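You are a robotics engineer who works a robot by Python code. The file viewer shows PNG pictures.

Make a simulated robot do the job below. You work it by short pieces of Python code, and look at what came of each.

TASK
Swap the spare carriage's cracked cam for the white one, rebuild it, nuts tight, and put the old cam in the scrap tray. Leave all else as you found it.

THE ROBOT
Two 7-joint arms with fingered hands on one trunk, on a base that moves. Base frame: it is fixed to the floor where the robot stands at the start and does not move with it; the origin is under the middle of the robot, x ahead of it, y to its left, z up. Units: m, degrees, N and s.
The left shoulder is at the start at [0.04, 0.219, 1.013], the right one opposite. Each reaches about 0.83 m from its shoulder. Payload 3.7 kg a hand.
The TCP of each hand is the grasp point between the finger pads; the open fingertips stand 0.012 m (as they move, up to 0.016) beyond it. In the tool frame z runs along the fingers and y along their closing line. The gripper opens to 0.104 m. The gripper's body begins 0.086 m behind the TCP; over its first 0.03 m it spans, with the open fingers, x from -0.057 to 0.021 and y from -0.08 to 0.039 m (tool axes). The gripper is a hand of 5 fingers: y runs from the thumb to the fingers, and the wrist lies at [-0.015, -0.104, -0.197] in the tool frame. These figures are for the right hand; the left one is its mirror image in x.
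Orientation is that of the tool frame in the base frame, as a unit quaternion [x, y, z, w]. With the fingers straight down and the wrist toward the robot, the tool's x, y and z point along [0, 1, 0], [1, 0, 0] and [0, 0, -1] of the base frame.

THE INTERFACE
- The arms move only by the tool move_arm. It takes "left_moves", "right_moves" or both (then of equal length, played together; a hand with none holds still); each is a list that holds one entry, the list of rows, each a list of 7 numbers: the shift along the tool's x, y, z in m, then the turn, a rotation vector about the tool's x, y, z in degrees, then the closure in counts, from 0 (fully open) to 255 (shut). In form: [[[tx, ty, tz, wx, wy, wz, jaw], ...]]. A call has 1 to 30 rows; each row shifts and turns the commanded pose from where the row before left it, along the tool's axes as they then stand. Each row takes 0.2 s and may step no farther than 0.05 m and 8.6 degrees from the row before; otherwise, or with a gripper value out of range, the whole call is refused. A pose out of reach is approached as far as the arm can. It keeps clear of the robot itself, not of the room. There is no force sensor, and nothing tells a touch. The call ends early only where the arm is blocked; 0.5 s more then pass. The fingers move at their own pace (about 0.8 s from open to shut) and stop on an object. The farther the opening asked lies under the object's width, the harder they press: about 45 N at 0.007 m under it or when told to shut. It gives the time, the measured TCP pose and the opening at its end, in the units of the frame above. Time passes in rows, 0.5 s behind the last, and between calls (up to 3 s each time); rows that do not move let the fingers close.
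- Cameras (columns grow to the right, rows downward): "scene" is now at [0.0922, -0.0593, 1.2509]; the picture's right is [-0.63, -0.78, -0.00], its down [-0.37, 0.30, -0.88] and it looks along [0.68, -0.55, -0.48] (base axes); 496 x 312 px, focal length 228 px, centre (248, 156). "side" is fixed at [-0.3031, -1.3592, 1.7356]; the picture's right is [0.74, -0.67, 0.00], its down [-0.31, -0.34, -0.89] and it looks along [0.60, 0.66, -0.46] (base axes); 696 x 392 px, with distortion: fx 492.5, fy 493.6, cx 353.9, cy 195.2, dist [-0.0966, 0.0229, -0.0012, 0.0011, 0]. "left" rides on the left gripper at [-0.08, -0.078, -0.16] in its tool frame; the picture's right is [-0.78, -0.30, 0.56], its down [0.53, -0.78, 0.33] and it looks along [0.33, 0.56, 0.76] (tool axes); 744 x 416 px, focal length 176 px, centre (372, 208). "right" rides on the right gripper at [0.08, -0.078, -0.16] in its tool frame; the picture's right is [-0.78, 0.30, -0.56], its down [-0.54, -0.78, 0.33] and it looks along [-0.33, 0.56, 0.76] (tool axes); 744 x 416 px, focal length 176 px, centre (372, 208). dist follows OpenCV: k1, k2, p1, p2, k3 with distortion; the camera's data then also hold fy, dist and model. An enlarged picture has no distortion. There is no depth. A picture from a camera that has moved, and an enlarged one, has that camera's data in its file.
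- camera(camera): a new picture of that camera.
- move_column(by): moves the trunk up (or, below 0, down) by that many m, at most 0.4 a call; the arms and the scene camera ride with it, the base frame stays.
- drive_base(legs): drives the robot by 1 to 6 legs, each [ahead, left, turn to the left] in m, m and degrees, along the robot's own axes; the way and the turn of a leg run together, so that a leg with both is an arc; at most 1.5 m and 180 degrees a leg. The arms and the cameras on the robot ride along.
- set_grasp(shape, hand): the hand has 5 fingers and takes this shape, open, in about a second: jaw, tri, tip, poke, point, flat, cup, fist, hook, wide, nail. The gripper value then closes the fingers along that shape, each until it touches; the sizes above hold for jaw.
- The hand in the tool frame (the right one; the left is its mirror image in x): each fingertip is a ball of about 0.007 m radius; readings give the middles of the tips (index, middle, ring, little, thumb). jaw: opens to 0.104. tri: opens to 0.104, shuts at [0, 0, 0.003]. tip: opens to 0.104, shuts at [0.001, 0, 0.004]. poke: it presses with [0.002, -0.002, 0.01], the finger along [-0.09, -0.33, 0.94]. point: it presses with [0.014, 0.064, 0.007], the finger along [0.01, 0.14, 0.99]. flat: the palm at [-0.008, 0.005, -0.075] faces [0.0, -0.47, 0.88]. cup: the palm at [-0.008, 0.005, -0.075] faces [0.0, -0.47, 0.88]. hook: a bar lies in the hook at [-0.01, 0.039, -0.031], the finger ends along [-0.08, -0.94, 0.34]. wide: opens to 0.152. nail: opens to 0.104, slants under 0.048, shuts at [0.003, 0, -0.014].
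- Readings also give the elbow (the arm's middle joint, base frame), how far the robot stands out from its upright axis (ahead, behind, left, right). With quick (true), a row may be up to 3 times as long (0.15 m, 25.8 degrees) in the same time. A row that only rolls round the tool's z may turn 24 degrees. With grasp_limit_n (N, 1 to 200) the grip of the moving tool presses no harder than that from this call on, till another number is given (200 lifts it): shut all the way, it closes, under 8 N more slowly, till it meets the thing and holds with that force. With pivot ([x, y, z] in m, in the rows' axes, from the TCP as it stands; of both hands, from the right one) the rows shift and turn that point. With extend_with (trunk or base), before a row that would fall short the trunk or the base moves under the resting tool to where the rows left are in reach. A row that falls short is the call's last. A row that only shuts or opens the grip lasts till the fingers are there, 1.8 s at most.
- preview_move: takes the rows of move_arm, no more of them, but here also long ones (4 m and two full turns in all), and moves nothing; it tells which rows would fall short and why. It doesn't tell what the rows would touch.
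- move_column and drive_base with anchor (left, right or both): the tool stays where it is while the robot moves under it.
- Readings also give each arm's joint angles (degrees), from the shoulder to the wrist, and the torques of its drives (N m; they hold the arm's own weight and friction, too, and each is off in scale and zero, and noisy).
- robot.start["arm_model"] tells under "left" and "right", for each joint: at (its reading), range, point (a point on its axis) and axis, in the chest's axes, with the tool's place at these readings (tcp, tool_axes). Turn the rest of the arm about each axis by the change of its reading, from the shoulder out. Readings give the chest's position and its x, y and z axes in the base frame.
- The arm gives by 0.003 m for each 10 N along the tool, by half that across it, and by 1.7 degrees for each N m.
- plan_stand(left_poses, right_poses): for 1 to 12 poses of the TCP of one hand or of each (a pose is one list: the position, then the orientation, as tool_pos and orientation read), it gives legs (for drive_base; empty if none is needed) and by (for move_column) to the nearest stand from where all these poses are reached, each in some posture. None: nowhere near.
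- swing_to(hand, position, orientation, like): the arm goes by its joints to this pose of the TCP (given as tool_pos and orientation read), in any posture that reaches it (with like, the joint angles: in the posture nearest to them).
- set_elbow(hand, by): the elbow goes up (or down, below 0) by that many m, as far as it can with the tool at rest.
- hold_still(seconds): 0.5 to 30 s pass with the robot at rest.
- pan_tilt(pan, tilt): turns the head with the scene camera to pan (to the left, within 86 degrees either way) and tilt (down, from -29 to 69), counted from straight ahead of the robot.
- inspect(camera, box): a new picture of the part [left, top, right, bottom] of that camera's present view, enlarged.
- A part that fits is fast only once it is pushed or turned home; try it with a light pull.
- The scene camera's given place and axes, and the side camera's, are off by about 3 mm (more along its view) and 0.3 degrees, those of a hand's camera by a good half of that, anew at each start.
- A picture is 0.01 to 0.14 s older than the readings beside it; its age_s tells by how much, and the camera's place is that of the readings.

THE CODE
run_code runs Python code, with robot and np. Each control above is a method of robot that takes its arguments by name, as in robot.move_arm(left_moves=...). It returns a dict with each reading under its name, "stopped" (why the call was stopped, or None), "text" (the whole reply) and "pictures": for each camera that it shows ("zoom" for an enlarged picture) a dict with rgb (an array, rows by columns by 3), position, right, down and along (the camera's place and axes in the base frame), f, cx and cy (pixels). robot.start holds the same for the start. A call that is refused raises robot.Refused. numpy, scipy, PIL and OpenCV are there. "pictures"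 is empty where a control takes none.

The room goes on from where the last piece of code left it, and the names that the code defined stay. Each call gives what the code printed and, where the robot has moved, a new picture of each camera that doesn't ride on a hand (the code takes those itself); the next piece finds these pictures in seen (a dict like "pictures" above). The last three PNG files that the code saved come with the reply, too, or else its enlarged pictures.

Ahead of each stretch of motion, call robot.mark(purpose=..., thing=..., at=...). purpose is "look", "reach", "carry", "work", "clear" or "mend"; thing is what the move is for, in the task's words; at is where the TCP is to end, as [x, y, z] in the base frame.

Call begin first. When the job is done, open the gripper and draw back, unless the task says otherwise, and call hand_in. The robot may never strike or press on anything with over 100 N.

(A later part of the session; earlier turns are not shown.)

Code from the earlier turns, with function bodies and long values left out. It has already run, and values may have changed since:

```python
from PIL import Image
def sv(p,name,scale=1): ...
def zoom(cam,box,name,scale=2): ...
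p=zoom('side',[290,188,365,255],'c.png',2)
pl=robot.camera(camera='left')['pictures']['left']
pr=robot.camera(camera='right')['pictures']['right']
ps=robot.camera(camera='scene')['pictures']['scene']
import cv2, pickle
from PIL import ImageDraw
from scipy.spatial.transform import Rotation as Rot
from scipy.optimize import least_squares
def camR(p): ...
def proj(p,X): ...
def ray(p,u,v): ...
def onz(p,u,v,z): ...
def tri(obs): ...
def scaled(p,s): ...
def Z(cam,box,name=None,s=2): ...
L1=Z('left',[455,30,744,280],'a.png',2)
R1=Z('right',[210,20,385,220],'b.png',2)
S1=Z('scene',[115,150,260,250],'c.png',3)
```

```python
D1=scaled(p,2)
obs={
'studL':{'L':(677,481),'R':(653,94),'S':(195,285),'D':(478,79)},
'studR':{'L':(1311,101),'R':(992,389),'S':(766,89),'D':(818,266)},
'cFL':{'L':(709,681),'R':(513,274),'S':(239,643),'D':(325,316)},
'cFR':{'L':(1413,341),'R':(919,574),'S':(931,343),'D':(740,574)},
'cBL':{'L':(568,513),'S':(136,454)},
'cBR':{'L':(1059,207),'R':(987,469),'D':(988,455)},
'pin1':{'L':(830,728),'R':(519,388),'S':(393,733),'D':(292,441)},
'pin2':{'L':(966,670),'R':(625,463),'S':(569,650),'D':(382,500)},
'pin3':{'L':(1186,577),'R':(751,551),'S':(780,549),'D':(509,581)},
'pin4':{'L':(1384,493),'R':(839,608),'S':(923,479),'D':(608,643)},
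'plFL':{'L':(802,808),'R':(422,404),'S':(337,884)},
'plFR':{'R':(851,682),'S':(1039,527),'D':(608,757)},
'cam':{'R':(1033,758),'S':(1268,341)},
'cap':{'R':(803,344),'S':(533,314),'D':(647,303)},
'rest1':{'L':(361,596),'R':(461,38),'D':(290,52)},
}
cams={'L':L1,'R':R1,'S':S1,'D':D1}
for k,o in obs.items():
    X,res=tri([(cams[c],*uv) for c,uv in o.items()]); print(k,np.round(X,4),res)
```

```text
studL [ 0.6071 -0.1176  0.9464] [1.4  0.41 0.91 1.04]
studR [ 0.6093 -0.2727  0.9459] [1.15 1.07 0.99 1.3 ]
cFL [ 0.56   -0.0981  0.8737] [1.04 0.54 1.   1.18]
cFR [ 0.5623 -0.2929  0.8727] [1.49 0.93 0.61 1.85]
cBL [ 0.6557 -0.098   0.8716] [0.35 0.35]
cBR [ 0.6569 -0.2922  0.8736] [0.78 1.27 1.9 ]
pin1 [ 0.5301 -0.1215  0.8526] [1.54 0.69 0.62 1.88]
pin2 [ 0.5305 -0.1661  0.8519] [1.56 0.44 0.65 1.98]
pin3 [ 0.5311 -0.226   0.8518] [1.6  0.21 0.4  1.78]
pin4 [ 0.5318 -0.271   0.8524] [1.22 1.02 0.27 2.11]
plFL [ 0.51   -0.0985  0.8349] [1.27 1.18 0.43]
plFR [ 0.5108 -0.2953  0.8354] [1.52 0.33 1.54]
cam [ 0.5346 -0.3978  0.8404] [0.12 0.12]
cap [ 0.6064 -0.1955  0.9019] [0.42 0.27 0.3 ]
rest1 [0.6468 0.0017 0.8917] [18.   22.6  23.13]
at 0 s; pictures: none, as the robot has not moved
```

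```python
obs['rest1']={'L':(361,594),'R':(461,38)}
def corr(p,d):
    q=dict(p); Rm=Rot.from_rotvec(d[3:]).as_matrix()
    q['position']=p['position']+d[:3]
    for k in('right','down','along'): q[k]=Rm@p[k]
    return q
names=list(obs); X0=np.array([tri([(cams[c],*uv) for c,uv in obs[k].items()])[0] for k in names])
sig={'L':(.0017,.17),'R':(.0017,.17),'S':(.003,.3),'D':(.003,.3)}
def f(v):
    cs={c:corr(cams[c],v[6*i:6*i+6]) for i,c in enumerate('LRSD')}; X=v[24:].reshape(-1,3); r=[]
    for k,x in zip(names,X):
        for c,uv in obs[k].items(): r+=list((proj(cs[c],x)[0]-uv)/1.2)
    for i,c in enumerate('LRSD'):
        r+=list(v[6*i:6*i+3]/sig[c][0]*1.5)+list(v[6*i+3:6*i+6]/np.radians(sig[c][1])*1.5)
    return np.array(r)
s=least_squares(f,np.r_[np.zeros(24),X0.ravel()],loss='soft_l1',x_scale=1e-3)
for i,c in enumerate('LRSD'): print(c,np.round(s.x[6*i:6*i+3]*1000,1),np.round(np.degrees(s.x[6*i+3:6*i+6]),2))
P=dict(zip(names,s.x[24:].reshape(-1,3)))
for k in P: print(k,np.round(P[k],4))
print(np.abs(s.fun[:-24]).max(), s.fun[:-24].std())
dC={c:s.x[6*i:6*i+6] for i,c in enumerate('LRSD')}
D2=Z('side',[215,160,440,335],'a.png',2)
S2=Z('scene',[0,195,110,265],'b.png',2.5)
L2=Z('left',[355,190,425,245],'c.png',2)
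```

```text
L [-0.1  0.4  0.2] [0.02 0.   0.03]
R [ 0.2 -0.8 -0.7] [ 0.03  0.01 -0.14]
S [-1.2  0.8  1.1] [-0.   -0.02 -0.04]
D [1.  0.2 0.2] [-0.16 -0.16  0.02]
studL [ 0.6093 -0.118   0.9449]
studR [ 0.6111 -0.274   0.9448]
cFL [ 0.5622 -0.0987  0.8719]
cFR [ 0.5638 -0.2943  0.8715]
cBL [ 0.6552 -0.0974  0.8726]
cBR [ 0.6587 -0.2933  0.872 ]
pin1 [ 0.5317 -0.122   0.8509]
pin2 [ 0.5322 -0.1668  0.8504]
pin3 [ 0.5326 -0.227   0.8505]
pin4 [ 0.5332 -0.2722  0.851 ]
plFL [ 0.5104 -0.0984  0.8341]
plFR [ 0.5128 -0.2968  0.8337]
cam [ 0.5346 -0.3984  0.8405]
cap [ 0.6098 -0.1965  0.9002]
rest1 [0.697  0.0185 0.8395]
3.4802842906409146 0.6595527518066309
at 0 s; pictures: a.png, b.png, c.png
```

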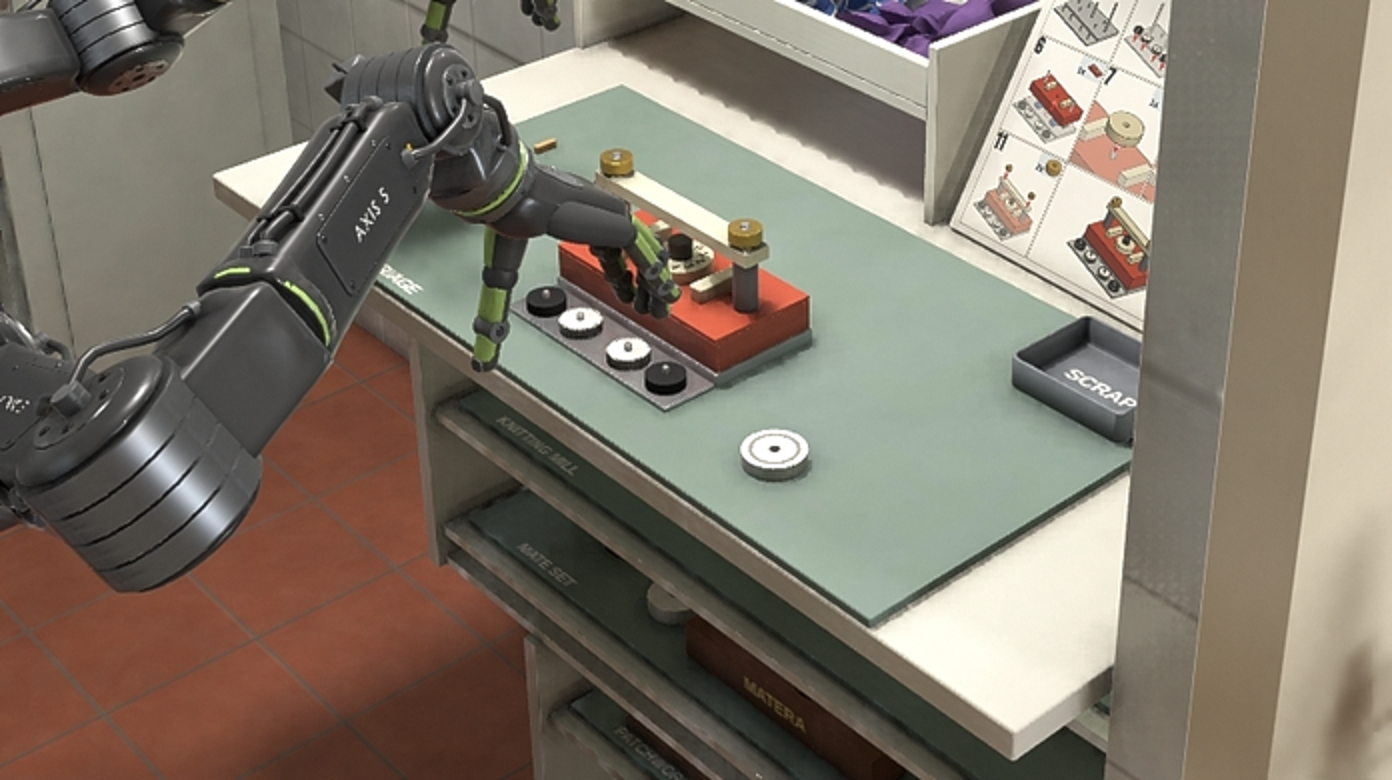

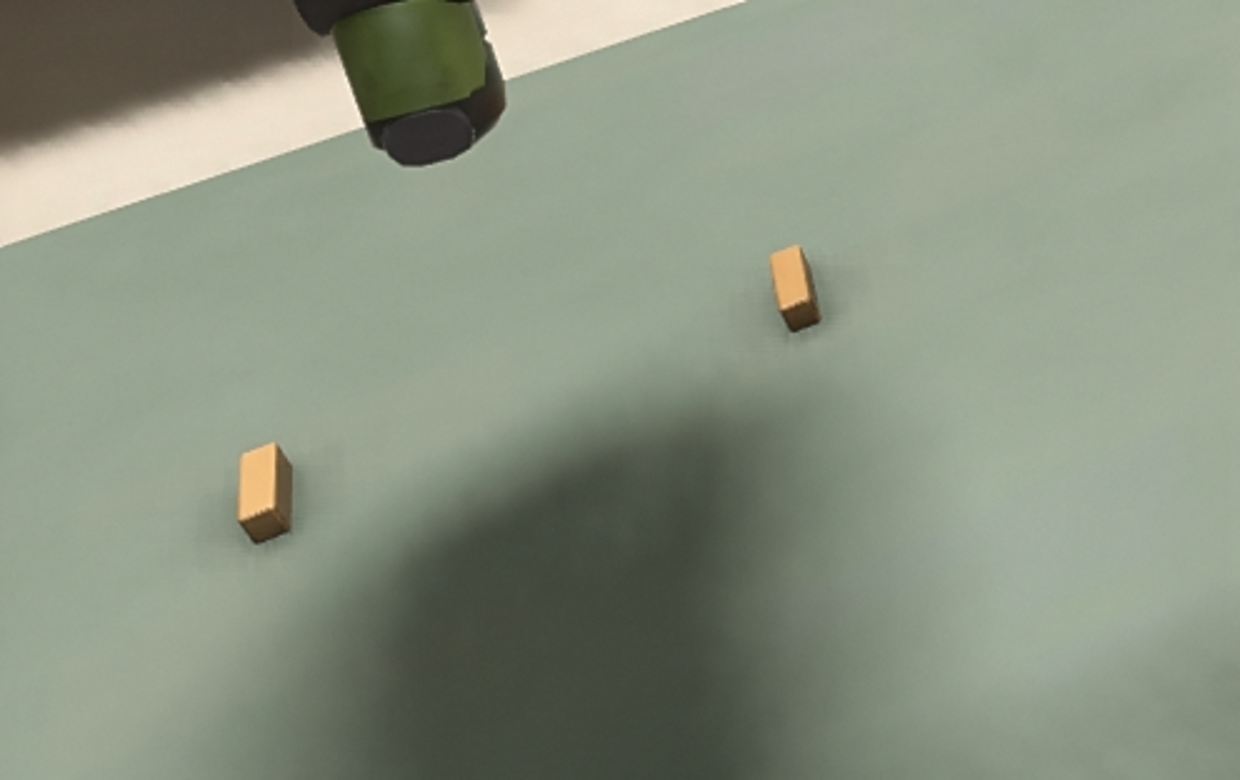

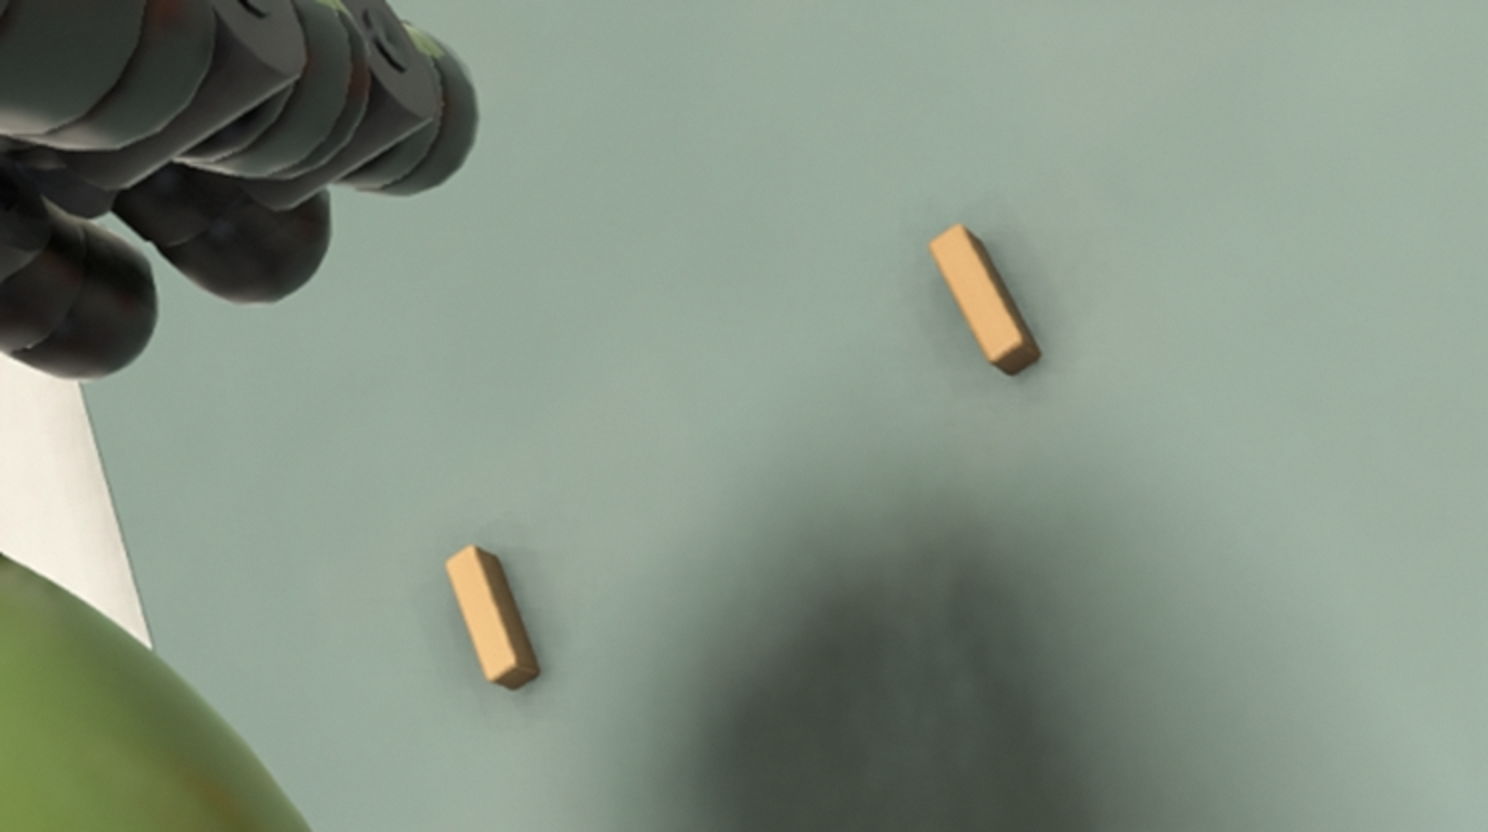

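```python
def C(q,c): return corr(q,dC[c])
D2c,S2c,L2c,L1c,R1c,S1c,D1c=C(D2,'D'),C(S2,'S'),C(L2,'L'),C(L1,'L'),C(R1,'R'),C(S1,'S'),C(D1,'D')
for nm,a,b in [('r1 back',(786,249),(946,234)),('r1 front',(795,303),(1007,352)),('r2 back',(258,448),(460,553)),('r2 front',(258,511),(501,674)),('r1 fb',(805,327),(1026,365)),('r2 fb',(273,537),(527,682))]:
    print(nm,*[np.round(x,4) for x in tri([(S2c,*a),(L2c,*b)])])
zm=0.830
for nm,uv in [('mat BL',(621,86)),('mat FR',(872,621)),('tbl FR',(1010,735)),('tbl FL',(214,177)),('shelf foot',(931,224)),('board L',(951,228)),('tray FL',(1014,385)),('tray FR',(1120,440))]:
    print(nm,np.round(onz(D2c,*uv,zm),3))
print('tray rim',[np.round(tri([(D2c,*a),(R1c,*b)])[0],3) for a,b in [((1014,355),(1165,577)),((1086,317),(1206,505))]])
def topview(p,z,xr,yr,res=0.001):
    xs=np.arange(xr[1],xr[0],-res); ys=np.arange(yr[1],yr[0],-res)
    Y,X=np.meshgrid(ys,xs); uv=proj(p,np.stack([X.ravel(),Y.ravel(),np.full(X.size,z)],1)).reshape(*X.shape,2).astype(np.float32)-0.5
    return cv2.remap(p['rgb'],uv[...,0],uv[...,1],cv2.INTER_CUBIC)
def gridtv(img,xr,yr,res,step):
    im=Image.fromarray(img); d=ImageDraw.Draw(im)
    for x in np.arange(np.ceil(xr[0]/step)*step,xr[1],step):
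        r=(xr[1]-x)/res; d.line([(0,r),(im.width,r)],fill=(255,255,0)); d.text((2,r+1),'%.3f'%x,fill=(0,0,255))
    for y in np.arange(np.ceil(yr[0]/step)*step,yr[1],step):
        c=(yr[1]-y)/res; d.line([(c,0),(c,im.height)],fill=(255,255,0)); d.text((c+2,2),'%.3f'%y,fill=(0,0,255))
    return im
xr=(0.38,1.0);yr=(-0.75,0.35)
gridtv(topview(C(ps,'S'),zm,xr,yr,0.0008),xr,yr,0.0008,0.05).save('a.png')
gridtv(topview(D2c,zm,xr,yr,0.0008),xr,yr,0.0008,0.05).save('b.png')
N1=Z('scene',[180,154,202,174],'c.png',2)
```

```text
r1 back [0.7069 0.0194 0.8395] [0.56 0.56]
r1 front [0.686  0.0194 0.8393] [0.62 0.62]
r2 back [0.707  0.1097 0.8387] [1.05 1.05]
r2 front [0.6851 0.1092 0.8393] [0.64 0.64]
r1 fb [0.6867 0.0197 0.8317] [0.77 0.77]
r2 fb [0.6858 0.1096 0.8314] [0.78 0.78]
mat BL [0.832 0.173 0.83 ]
mat FR [ 0.465 -0.57   0.83 ]
tbl FR [ 0.454 -0.702  0.83 ]
tbl FL [0.446 0.264 0.83 ]
shelf foot [ 0.863 -0.223  0.83 ]
board L [ 0.871 -0.239  0.83 ]
tray FL [ 0.734 -0.442  0.83 ]
tray FR [ 0.738 -0.543  0.83 ]
tray rim [array([ 0.734, -0.438,  0.849]), array([ 0.811, -0.444,  0.86 ])]
at 0 s; pictures: a.png, b.png, c.png
```

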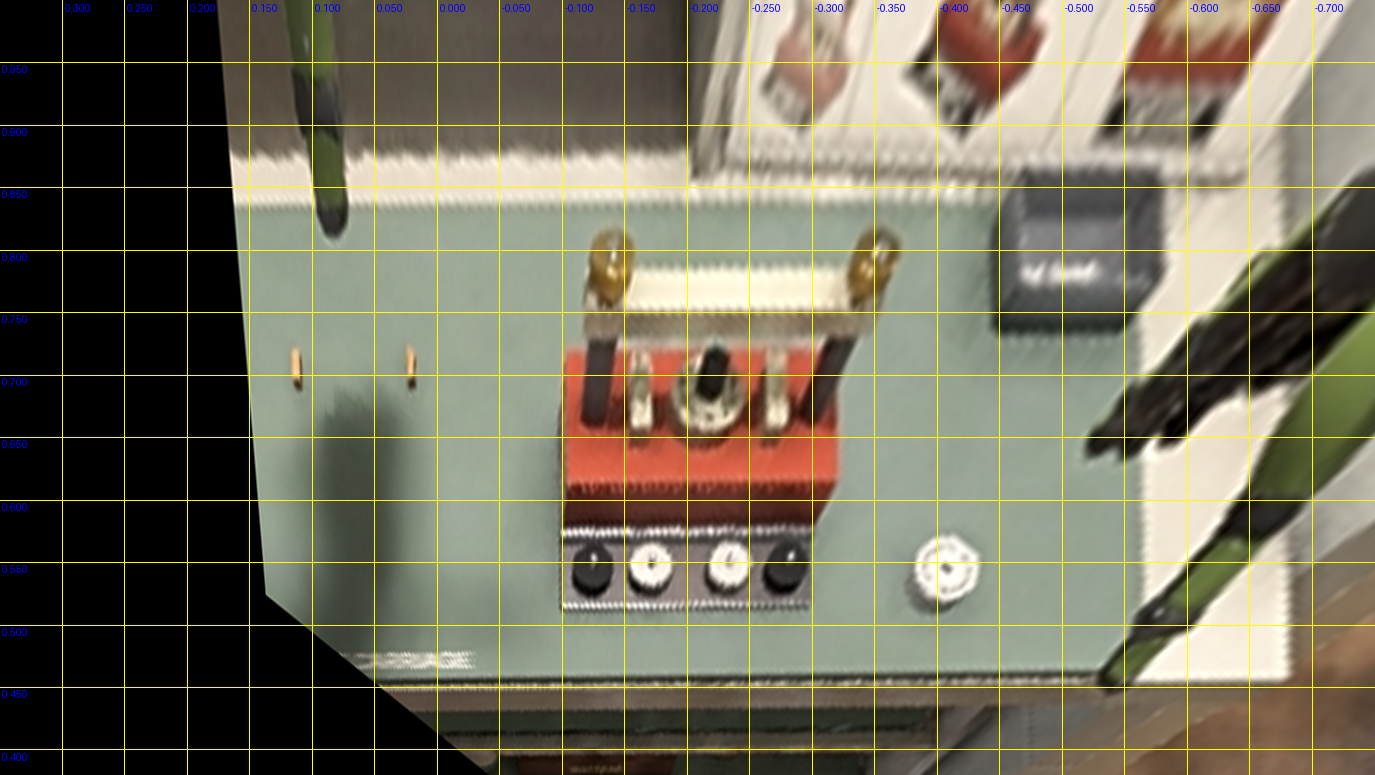

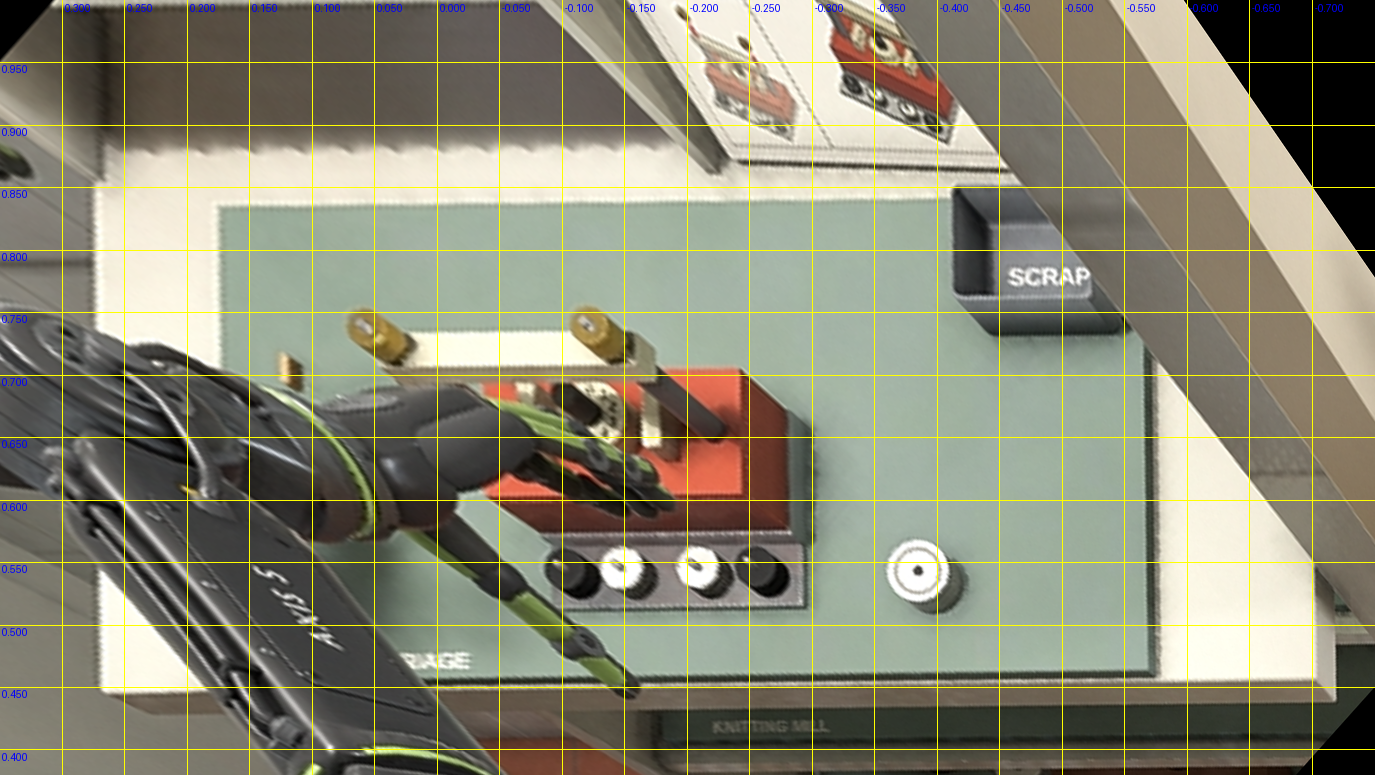

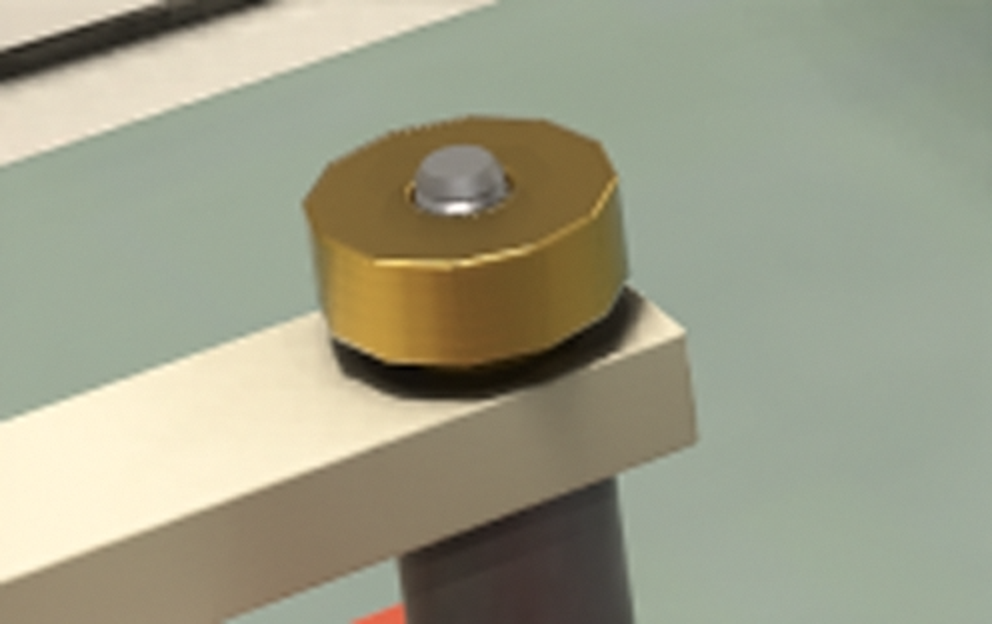

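```python
N1c=C(N1,'S')
for nm,o in {
 'bar top FL':[(L1c,663,552),(S1c,165,382),(R1c,593,118)],
 'bar bot FL':[(S1c,177,414),(R1c,594,149)],
 'bar top FR':[(N1c,685,331),(D1c,821,349),(L1c,1391,136)],
 'bar bot FR':[(N1c,696,441),(D1c,821,382)],
 'bar top BL':[(L1c,617,503),(S1c,141,339)],
 }.items():
    print(nm,*[np.round(x,4) for x in tri(o)])
print('bar top BR',onz(D1c,881,319,0.929))
yaw0=np.arctan2(P['studR'][0]-P['studL'][0],P['studL'][1]-P['studR'][1]); print(np.degrees(yaw0))
def circ(c,r,z,n=48):
    a=np.linspace(0,2*np.pi,n+1); return np.stack([c[0]+r*np.cos(a),c[1]+r*np.sin(a),np.full(n+1,z)],1)
def overlay(p,curves,name,col=None):
    im=Image.fromarray(p['rgb']); d=ImageDraw.Draw(im)
    cols=[(0,255,0),(0,255,255),(255,0,255),(255,255,0),(0,0,255),(255,128,0)]
    for i,c in enumerate(curves):
        uv=proj(p,c)-0.5
        if len(uv)==1:
            u,v=uv[0]; d.line([(u-7,v),(u+7,v)],fill=col or cols[i%6]); d.line([(u,v-7),(u,v+7)],fill=col or cols[i%6])
        else: d.line([tuple(x) for x in uv],fill=col or cols[i%6],width=1)
    im.save(name)
SL,SR=P['studL'],P['studR']; SC=(SL+SR)/2
cur=[]
for s_ in (SL,SR):
    cur+=[circ(s_,0.014,0.942),circ(s_,0.014,0.931),circ(s_,0.004,0.942),circ(s_,0.0095,0.872)]
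cur+=[circ(SC,0.009,0.900),circ(SC,0.009,0.884),circ(SC,0.024,0.884),circ(SC,0.024,0.872),circ(P['cam'],0.022,0.8415),circ(P['cam'],0.022,0.831)]
overlay(S1c,cur,'a.png'); overlay(D1c,cur,'b.png'); overlay(N1c,cur,'c.png')
```

```text
bar top FL [ 0.5964 -0.1043  0.9288] [0.55 0.3  0.6 ]
bar bot FL [ 0.599  -0.1047  0.9169] [0.34 0.34]
bar top FR [ 0.5997 -0.288   0.928 ] [0.32 0.09 0.36]
bar bot FR [ 0.5998 -0.2878  0.917 ] [0.05 0.05]
bar top BL [ 0.6214 -0.1042  0.9277] [0. 0.]
bar top BR [ 0.62245437 -0.2878067   0.929     ]
0.6596486046690601
at 0 s; pictures: a.png, b.png, c.png
```

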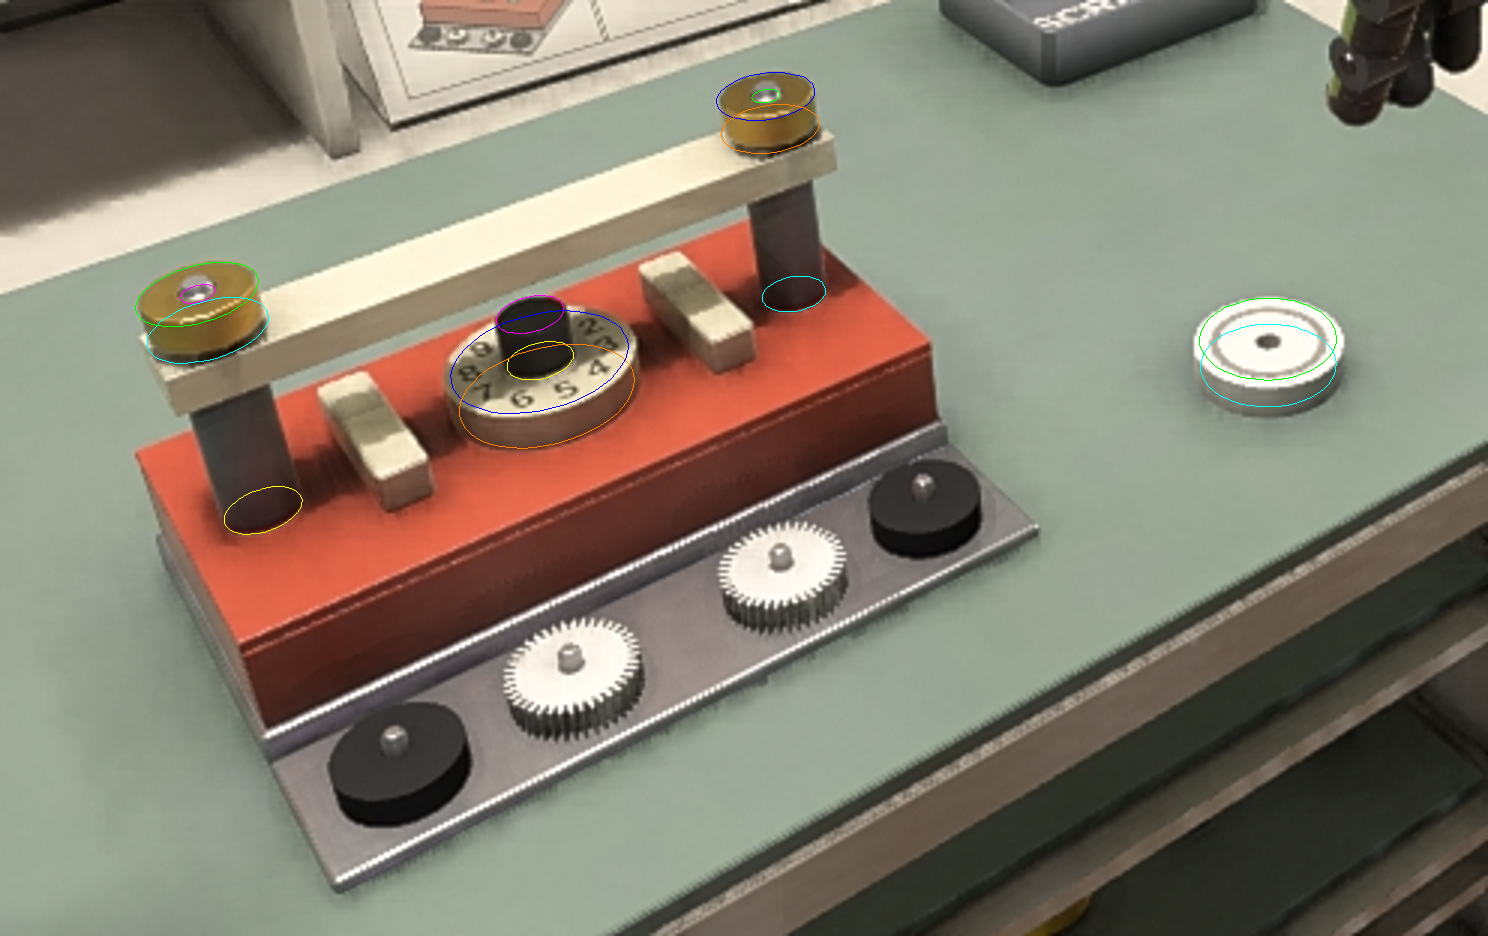

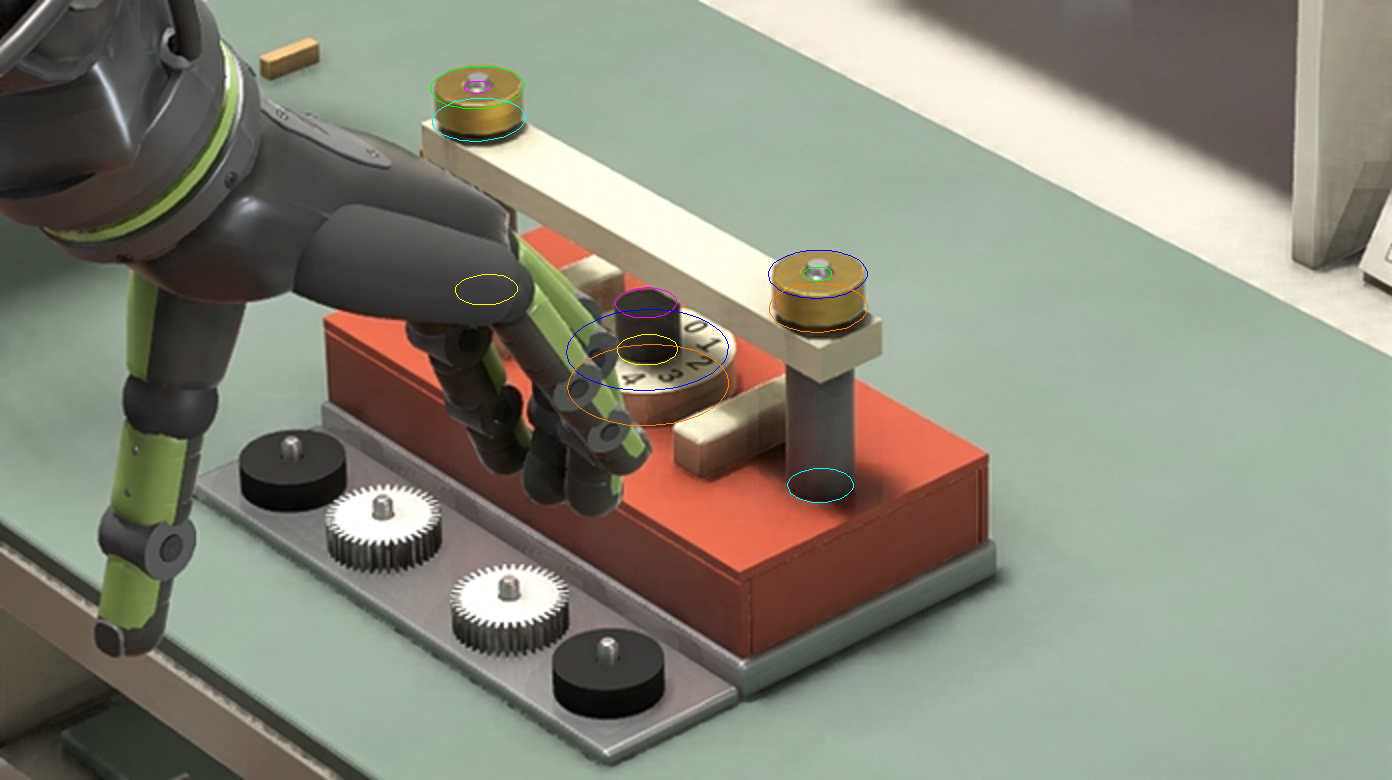

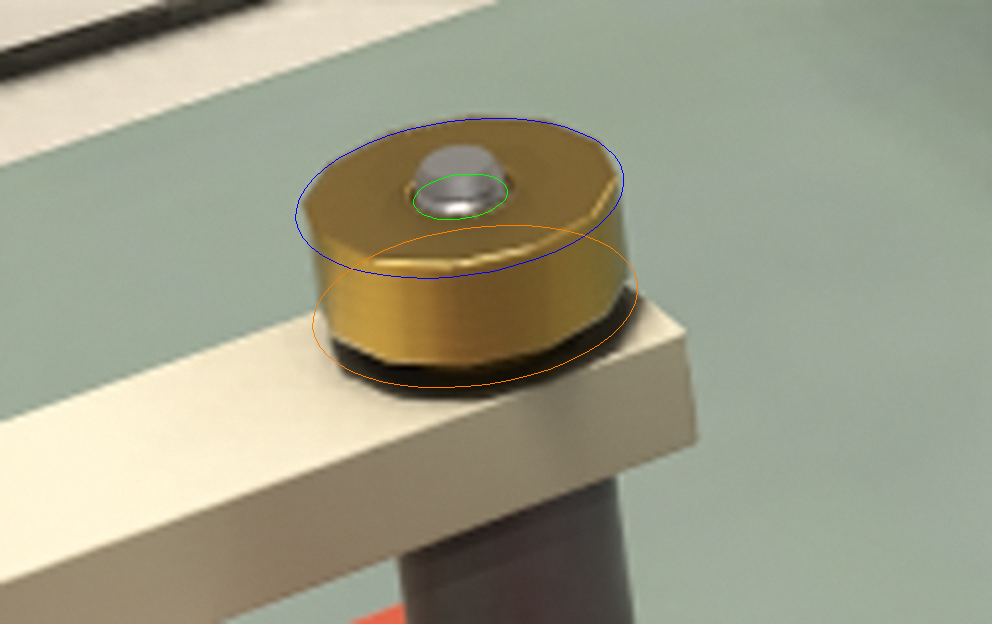

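```python
AM=robot.start['arm_model']
ST=dict(robot.start)
def Rdown(yaw):
    return Rot.from_euler('z',yaw,degrees=True)*Rot.from_matrix(np.array([[0,1,0],[1,0,0],[0,0,-1.]]).T)
def fk(h,q,st=None,pts=False):
    st=st or ST; m=AM[h]; Rm=np.eye(3); t=np.zeros(3); PT=[]
    for i in range(7):
        a=np.array(m['axis'][i]);a=a/np.linalg.norm(a); p_=np.array(m['point'][i])
        PT.append(Rm@p_+t)
        Ri=Rot.from_rotvec(a*np.radians(q[i]-m['at'][i])).as_matrix()
        t=Rm@(p_-Ri@p_)+t; Rm=Rm@Ri
    Cx=np.array(st['chest axes']).T; c0=np.array(st['chest position'])
    pos=Cx@(Rm@np.array(m['tcp'])+t)+c0; Rt=Cx@Rm@np.array(m['tool_axes']).T
    if pts: return pos,Rt,np.array(PT)@Cx.T+c0
    return pos,Rt
def rel(p0,R0,p1,R1):
    return list(R0.inv().apply(np.array(p1)-p0))+list((R0.inv()*R1).as_rotvec(degrees=True))
def prev(h,poses,st=None):
    st=st or ST
    p0=np.array(st[h+'_tool_pos']);R0=Rot.from_quat(st[h+'_orientation']);rows=[]
    for p1,R1 in poses:
        rows.append([float(x) for x in rel(p0,R0,p1,R1)]+[0]);p0,R0=np.array(p1),R1
    return robot.preview_move(**{h+'_moves':[rows]})
for h in('right','left'):
  for nm,s_ in(('L',SL),('R',SR)):
    for sg in(1,-1):
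        pz=[s_[0],s_[1],0.94]
        y0=0 if h=='right' else -45
        r=prev(h,[([s_[0],s_[1],1.0],Rdown(y0))]+[(pz,Rdown(y0+sg*a)) for a in range(0,200,10)])
        print(h,nm,sg,r['text'][:700]);print()
```

```text
right L 1 right hand would fall short: row 1, 2, 3, 4, 5, 6, 7, 8, 9, 10, 11, 12, 13, 14, 15, 16, 17, 18, 19, 20, 21 (row 1: joint 1, 2 at its end (1 is at the shoulder); short by 0.041 m and 0.0 degrees; no clear posture reaches the last pose from here; it does with the base 0.2 m ahead and 0.0 to the left; with extend_with the robot looks for a place from which the rows are in reach)
right fingertips at the last pose, as now bent (base frame): [[0.553, -0.133, 0.938], [0.549, -0.116, 0.936], [0.546, -0.1, 0.94], [0.545, -0.085, 0.959], [0.667, -0.107, 0.938]]

right L -1 right hand would fall short: row 1, 2, 3, 4, 5, 6, 7, 8, 9, 10, 11, 12, 13, 14, 15, 16, 17, 18, 19, 20, 21 (row 1: joint 1, 2 at its end (1 is at the shoulder); short by 0.041 m and 0.0 degrees; no clear posture reaches the last pose from here; it does with the base 0.2 m ahead and 0.0 to the left; with extend_with the robot looks for a place from which the rows are in reach)
right fingertips at the last pose, as now bent (base frame): [[0.551, -0.113, 0.937], [0.553, -0.096, 0.936], [0.555, -0.079, 0.94], [0.56, -0.065, 0.959], [0.667, -0.127, 0.938]]

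right R 1 right hand would fall short: row 10, 11, 12, 13, 14, 15, 16, 17, 18, 19, 20, 21 (row 10: joint 1, 2 at its end (1 is at the shoulder); short by 0.002 m and 9.0 degrees; no clear posture reaches the last pose from here; it does with the base 0.2 m ahead and 0.0 to the left; with extend_with the robot looks for a place from which the rows are in reach)
right fingertips at the last pose, as now bent (base frame): [[0.554, -0.289, 0.938], [0.551, -0.272, 0.937], [0.548, -0.256, 0.941], [0.547, -0.24, 0.96], [0.669, -0.263, 0.939]]

right R -1 right hand would fall short: row 8, 9, 10, 11, 12, 13, 14, 15, 16, 17, 18, 19, 20, 21 (row 8: joint 1, 2 at its end (1 is at the shoulder); short by 0.002 m and 10.0 degrees; no clear posture reaches the last pose from here; it does with the base 0.2 m ahead and 0.0 to the left; with extend_with the robot looks for a place from which the rows are in reach)
right fingertips at the last pose, as now bent (base frame): [[0.552, -0.269, 0.938], [0.554, -0.252, 0.937], [0.557, -0.235, 0.941], [0.562, -0.221, 0.96], [0.669, -0.283, 0.939]]

left L 1 left hand would fall short: row 10, 11, 12, 13, 14, 15, 16, 17, 18, 19, 20, 21 (row 10: joint 2 at its end (1 is at the shoulder); short by 0.003 m and 12.0 degrees; no clear posture reaches the last pose from here; it does with the base 0.3 m ahead and 0.0 to the left; with extend_with the robot looks for a place from which the rows are in reach)
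left fingertips at the last pose, as now bent (base frame): [[0.565, -0.079, 0.939], [0.554, -0.093, 0.938], [0.544, -0.106, 0.942], [0.537, -0.12, 0.961], [0.657, -0.151, 0.94]]

left L -1 left hand would fall short: row 6, 7, 8, 9, 10, 11, 12, 13, 14, 15, 16, 17, 18, 19, 20, 21 (row 6: the arm is stretched; short by 0.002 m and 11.0 degrees; no clear posture reaches the last pose from here; it does with the base 0.141 m ahead and -0.141 to the left and the trunk moved by 0.15; with extend_with the robot looks for a place from which the rows are in reach)
left fingertips at the last pose, as now bent (base frame): [[0.58, -0.067, 0.939], [0.566, -0.076, 0.938], [0.551, -0.085, 0.942], [0.541, -0.096, 0.961], [0.643, -0.166, 0.94]]

left R 1 left hand would fall short: row 1, 2, 3, 4, 5, 6, 7, 8, 9, 10, 11, 12, 13, 14, 15, 16, 17, 18, 19, 20, 21 (row 1: the arm would meet the robot's body; short by 0.101 m and 15.0 degrees; no clear posture reaches the last pose from here; it does with the base 0.212 m ahead and -0.212 to the left and the trunk moved by 0.15; with extend_with the robot looks for a place from which the rows are in reach)
left fingertips at the last pose, as now bent (base frame): [[0.567, -0.235, 0.939], [0.556, -0.249, 0.938], [0.545, -0.262, 0.942], [0.539, -0.276, 0.961], [0.659, -0.307, 0.94]]

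left R -1 left hand would fall short: row 1, 2, 3, 4, 5, 6, 7, 8, 9, 10, 11, 12, 13, 14, 15, 16, 17, 18, 19, 20, 21 (row 1: the arm would meet the robot's body; short by 0.101 m and 15.0 degrees; no clear posture reaches the last pose from here; it does with the base 0.212 m ahead and -0.212 to the left and the trunk moved by 0.15; with extend_with the robot looks for a place from which the rows are in reach)
left fingertips at the last pose, as now bent (base frame): [[0.582, -0.223, 0.939], [0.568, -0.232, 0.938], [0.553, -0.241, 0.942], [0.543, -0.252, 0.961], [0.644, -0.322, 0.94]]
at 0 s; pictures: scene, side
```

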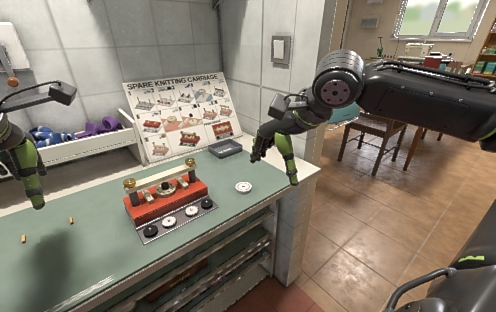

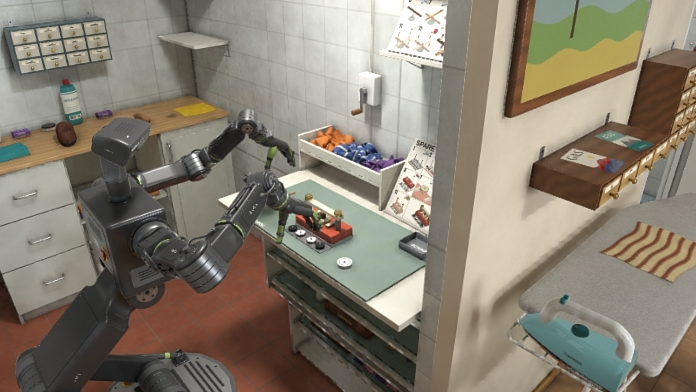

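```python
import time
def rodr(a,th):
    K=np.array([[0,-a[2],a[1]],[a[2],0,-a[0]],[-a[1],a[0],0]]); return np.eye(3)+np.sin(th)*K+(1-np.cos(th))*K@K
AX={h:np.array(AM[h]['axis'])/np.linalg.norm(AM[h]['axis'],axis=1)[:,None] for h in('left','right')}
PTS={h:np.array(AM[h]['point']) for h in AX}; LIM={h:np.array(AM[h]['range']) for h in AX}
def fkJ(h,q,c0):
    m=AM[h];Rm=np.eye(3);t=np.zeros(3);A=[];Pp=[]
    for i in range(7):
        A.append(Rm@AX[h][i]);Pp.append(Rm@PTS[h][i]+t)
        Ri=rodr(AX[h][i],np.radians(q[i]-m['at'][i])); t=Rm@(PTS[h][i]-Ri@PTS[h][i])+t; Rm=Rm@Ri
    pos=Rm@np.array(m['tcp'])+t; A=np.array(A);Pp=np.array(Pp)
    J=np.vstack([np.cross(A,pos-Pp).T,A.T])
    return pos+c0,Rm@np.array(m['tool_axes']).T,J,Pp+c0
def ik(h,pos,R,q0,c0,it=40,k=0.15):
    q=np.array(q0,float);Rt=R.as_matrix();lo,hi=LIM[h].T;mid=(lo+hi)/2;half=(hi-lo)/2
    for n in range(it):
        p_,R_,J,Pp=fkJ(h,q,c0); e=np.r_[pos-p_,0.3*Rot.from_matrix(Rt@R_.T).as_rotvec()]; J=J*np.array([1,1,1,.3,.3,.3])[:,None]
        Jp=J.T@np.linalg.inv(J@J.T+1e-4*np.eye(6)); g=-((q-mid)/half)**5*k*(n<it-6)
        dq=Jp@e+(np.eye(7)-Jp@J)@g; dq*=min(1,0.3/max(1e-9,np.abs(dq).max()))
        q=np.clip(q+np.degrees(dq),lo+2,hi-2)
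    return q,np.linalg.norm(e),Pp
c00=np.array(ST['chest position'])
def bestik(h,pos,R,c0,n=12):
    rs=np.random.RandomState(0);out=[]
    for i in range(n):
        q0=LIM[h][:,0]+rs.rand(7)*(LIM[h][:,1]-LIM[h][:,0]); q,e,Pp=ik(h,pos,R,q0,c0,60,0.4)
        if e<1e-3: out.append((q,Pp))
    return out
t0=time.time()
for dz in(0,0.2):
  for q,Pp in bestik('right',np.array([0.61,-0.2,0.94]),Rdown(0),c00+[0.1,0,dz]): print(dz,np.round(q),np.round(Pp[3],2))
print(time.time()-t0)
for z in(0.1,0.2,0.3): print(np.round(onz(pr,340/1.7,520/1.7,z),3))
sd=robot.start['pictures']['side']
print(robot.plan_stand(right_poses=[list(map(float,[*s_[:2],0.94,*Rdown(a).as_quat()])) for s_ in(SL,SR) for a in(-60,0,60,120)])['text'])
```

```text
0 [ 111.   51.  -94.  109. -105.   79. -120.] [ 0.34 -0.45  1.09]
0 [ 112.   51.  -94.  109. -104.   78. -120.] [ 0.34 -0.45  1.09]
0 [-41. 137.  50. 109.  88. -57.  63.] [ 0.31 -0.43  1.19]
0 [ -40.  137.   48.  109.  -91.   56. -117.] [ 0.31 -0.42  1.19]
0 [ 111.   51.  -94.  109. -105.   79. -120.] [ 0.34 -0.45  1.09]
0 [105.  51. -85. 109.  73. -83.  59.] [ 0.35 -0.45  1.07]
0.2 [  82.   52.  -94.  112. -134.   66. -109.] [ 0.35 -0.46  1.18]
0.2 [  83.   52.  -96.  112. -134.   66. -108.] [ 0.35 -0.46  1.19]
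0.2 [ 50.  46. -54. 112.  37. -82.  53.] [ 0.32 -0.44  1.07]
0.2 [ 35.  34. -32. 112.  27. -91.  38.] [ 0.31 -0.39  1.  ]
0.2 [ 38.  37. -36. 112.  30. -89.  42.] [ 0.31 -0.4   1.02]
0.2 [  82.   52.  -95.  112. -134.   66. -109.] [ 0.35 -0.46  1.18]
0.2 [ 63.  51. -71. 112.  42. -75.  61.] [ 0.33 -0.45  1.12]
0.9642512798309326
[ 0.184 -0.188  0.1  ]
[ 0.196 -0.197  0.2  ]
[ 0.207 -0.206  0.3  ]
legs: [[0.225, 0.0, 0.0]]
by: 0.0
at 0 s; pictures: scene, side
```

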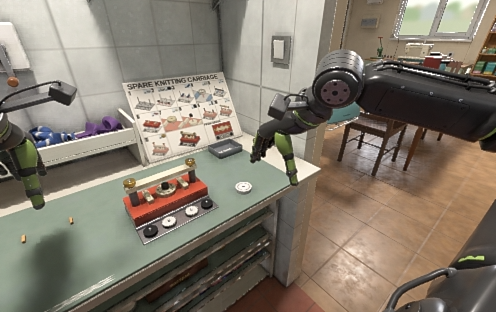

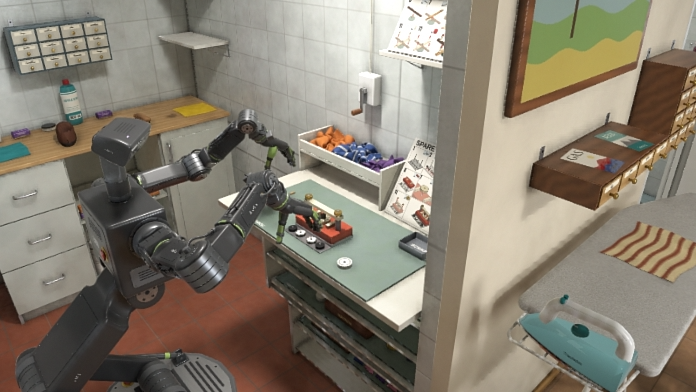

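```python
qn=[50,46,-54,112,37,-82,53]
def yawrange(h,pos,c0,y0=0,verbose=False):
    q,e,Pp=ik(h,pos,Rdown(y0),qn,c0,60,0.3)
    if e>1e-3: return None
    out=[];ey=[]
    for sg in(-1,1):
        qq=q.copy();last=y0
        for a in range(10,260,10):
            q2,e,Pp=ik(h,pos,Rdown(y0+sg*a),qq,c0,12,0.15)
            if e>2e-3 or np.abs(q2-qq).max()>35: break
            qq=q2;last=y0+sg*a;ey.append(Pp[3])
            if verbose and a%30==0: print(last,np.round(qq),np.round(Pp[3],2))
        out.append(last)
    ey=np.array(ey)
    return out,np.round([ey[:,1].min(),ey[:,1].max(),ey[:,2].min()],2).tolist()
for dx in(0.1,0.15,0.19):
  for dy in(0,-0.08,-0.15):
    for dz in(0.1,0.2):
        c0=c00+[dx,dy,dz]
        print(dx,dy,dz,'R@R',yawrange('right',np.array([*SR[:2],0.94]),c0),'R@L',yawrange('right',np.array([*SL[:2],0.94]),c0,20),'L@L',yawrange('left',np.array([*SL[:2],0.94]),c0,-20))
```

```text
0.1 0 0.1 R@R ([-140, 130], [-0.5, -0.33, 1.07]) R@L ([-120, 150], [-0.43, -0.22, 1.07]) L@L ([-130, 40], [0.1, 0.25, 1.08])
0.1 0 0.2 R@R ([-130, 150], [-0.49, -0.34, 1.11]) R@L ([-110, 170], [-0.43, -0.24, 1.1]) L@L ([-120, 40], [0.11, 0.25, 1.13])
0.1 -0.08 0.1 R@R ([-130, 140], [-0.55, -0.35, 1.08]) R@L ([-110, 150], [-0.46, -0.23, 1.07]) L@L ([-150, 80], [0.03, 0.24, 1.08])
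0.1 -0.08 0.2 R@R ([-120, 170], [-0.55, -0.37, 1.12]) R@L ([-120, 170], [-0.46, -0.23, 1.11]) L@L ([-150, 90], [0.02, 0.24, 1.12])
0.1 -0.15 0.1 R@R ([-120, 150], [-0.59, -0.37, 1.08]) R@L ([-90, 150], [-0.48, -0.25, 1.08]) L@L ([-150, 100], [0.01, 0.23, 1.07])
0.1 -0.15 0.2 R@R ([-110, 170], [-0.59, -0.39, 1.13]) R@L ([-90, 150], [-0.47, -0.26, 1.12]) L@L ([-160, 110], [0.0, 0.22, 1.11])
0.15 0 0.1 R@R ([-120, 140], [-0.52, -0.37, 1.07]) R@L ([-110, 170], [-0.46, -0.24, 1.07]) L@L ([-150, 50], [0.1, 0.27, 1.08])
0.15 0 0.2 R@R ([-60, 210], [-0.51, -0.38, 1.11]) R@L ([-90, 230], [-0.45, -0.26, 1.1]) L@L ([-150, 50], [0.1, 0.26, 1.12])
0.15 -0.08 0.1 R@R ([-110, 160], [-0.57, -0.39, 1.08]) R@L ([-100, 170], [-0.48, -0.26, 1.08]) L@L ([-170, 100], [0.03, 0.26, 1.08])
0.15 -0.08 0.2 R@R ([-100, 220], [-0.57, -0.4, 1.12]) R@L ([-90, 230], [-0.48, -0.27, 1.11]) L@L ([-180, 100], [0.03, 0.26, 1.12])
0.15 -0.15 0.1 R@R ([-110, 170], [-0.61, -0.4, 1.08]) R@L ([-110, 170], [-0.49, -0.26, 1.08]) L@L ([-170, 100], [0.02, 0.25, 1.08])
0.15 -0.15 0.2 R@R ([-90, 220], [-0.61, -0.42, 1.13]) R@L ([-100, 180], [-0.49, -0.27, 1.12]) L@L ([-230, 90], [0.03, 0.24, 1.11])
0.19 0 0.1 R@R ([-110, 150], [-0.53, -0.4, 1.07]) R@L ([-90, 200], [-0.47, -0.26, 1.08]) L@L ([-170, 50], [0.1, 0.27, 1.08])
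0.19 0 0.2 R@R ([-50, 220], [-0.52, -0.4, 1.11]) R@L ([-80, 240], [-0.47, -0.28, 1.1]) L@L ([-170, 50], [0.1, 0.27, 1.12])
0.19 -0.08 0.1 R@R ([-100, 180], [-0.59, -0.41, 1.08]) R@L ([-90, 190], [-0.49, -0.27, 1.08]) L@L ([-180, 90], [0.04, 0.27, 1.08])
0.19 -0.08 0.2 R@R ([-90, 230], [-0.58, -0.42, 1.12]) R@L ([-80, 240], [-0.49, -0.28, 1.12]) L@L ([-240, 80], [0.05, 0.27, 1.12])
0.19 -0.15 0.1 R@R ([-100, 200], [-0.62, -0.41, 1.08]) R@L ([-90, 180], [-0.51, -0.28, 1.08]) L@L ([-190, 90], [0.03, 0.26, 1.08])
0.19 -0.15 0.2 R@R ([-80, 240], [-0.62, -0.43, 1.13]) R@L ([-80, 240], [-0.5, -0.28, 1.13]) L@L ([-240, 80], [0.05, 0.26, 1.12])
at 0 s; pictures: none, as the robot has not moved
```

```python
print('knob',tri([(pl,451/1.7,62/1.7),(ps,33/2.5,204/2.5)]))
print('switch',tri([(pr,1065/1.7,252/1.7),(ps,697/2.5,123/2.5)]))
print('pillar foot',onz(ps,718/2.5,713/2.5,0),onz(ps,668/2.5,680/2.5,0))
print('yarn shelf front top',tri([(D2c,931,46),(C(ps,'S'),333/2.5,323/2.5)]))
D3=Z('side',[330,0,480,130],'a.png',1.5)
for x in(0.75,0.8,0.85,0.9):
    d=ray(sd,380,53); print(np.round(sd['position']+d*(x-sd['position'][0])/d[0],2))
# pixels of future left hand
for h,pos,yw in(('right',[0.611,-0.274,0.99],-60),('left',[0.62,0.06,1.02],-30)):
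    q,e,Pp=ik(h,np.array(pos),Rdown(yw),qn,c00+[0.15,-0.1,0.17],60,0.3); print(h,np.round(q),e,np.round(Pp[3],2))
```

```text
knob (array([0.97374294, 0.03387088, 1.13134183]), array([0.61, 0.61]))
switch (array([ 0.66938212, -0.65326733,  1.19693302]), array([0.14, 0.14]))
pillar foot [ 0.55708195 -0.71434357  0.        ] [ 6.85829295e-01 -6.81740594e-01 -2.22044605e-16]
yarn shelf front top (array([ 0.87570555, -0.2021607 ,  0.97690252]), array([9.42, 9.42]))
[ 0.75 -0.31  1.44]
[ 0.8  -0.26  1.43]
[ 0.85 -0.21  1.41]
[ 0.9  -0.16  1.4 ]
right [ 111.   29. -114.  111.   78.  -99.  139.] 3.2365843227886637e-16 [ 0.46 -0.46  1.28]
left [ 79.  55. -70. 118.  70. -71.  33.] 2.2637676936836325e-16 [0.39 0.37 1.15]
at 0 s; pictures: a.png
```

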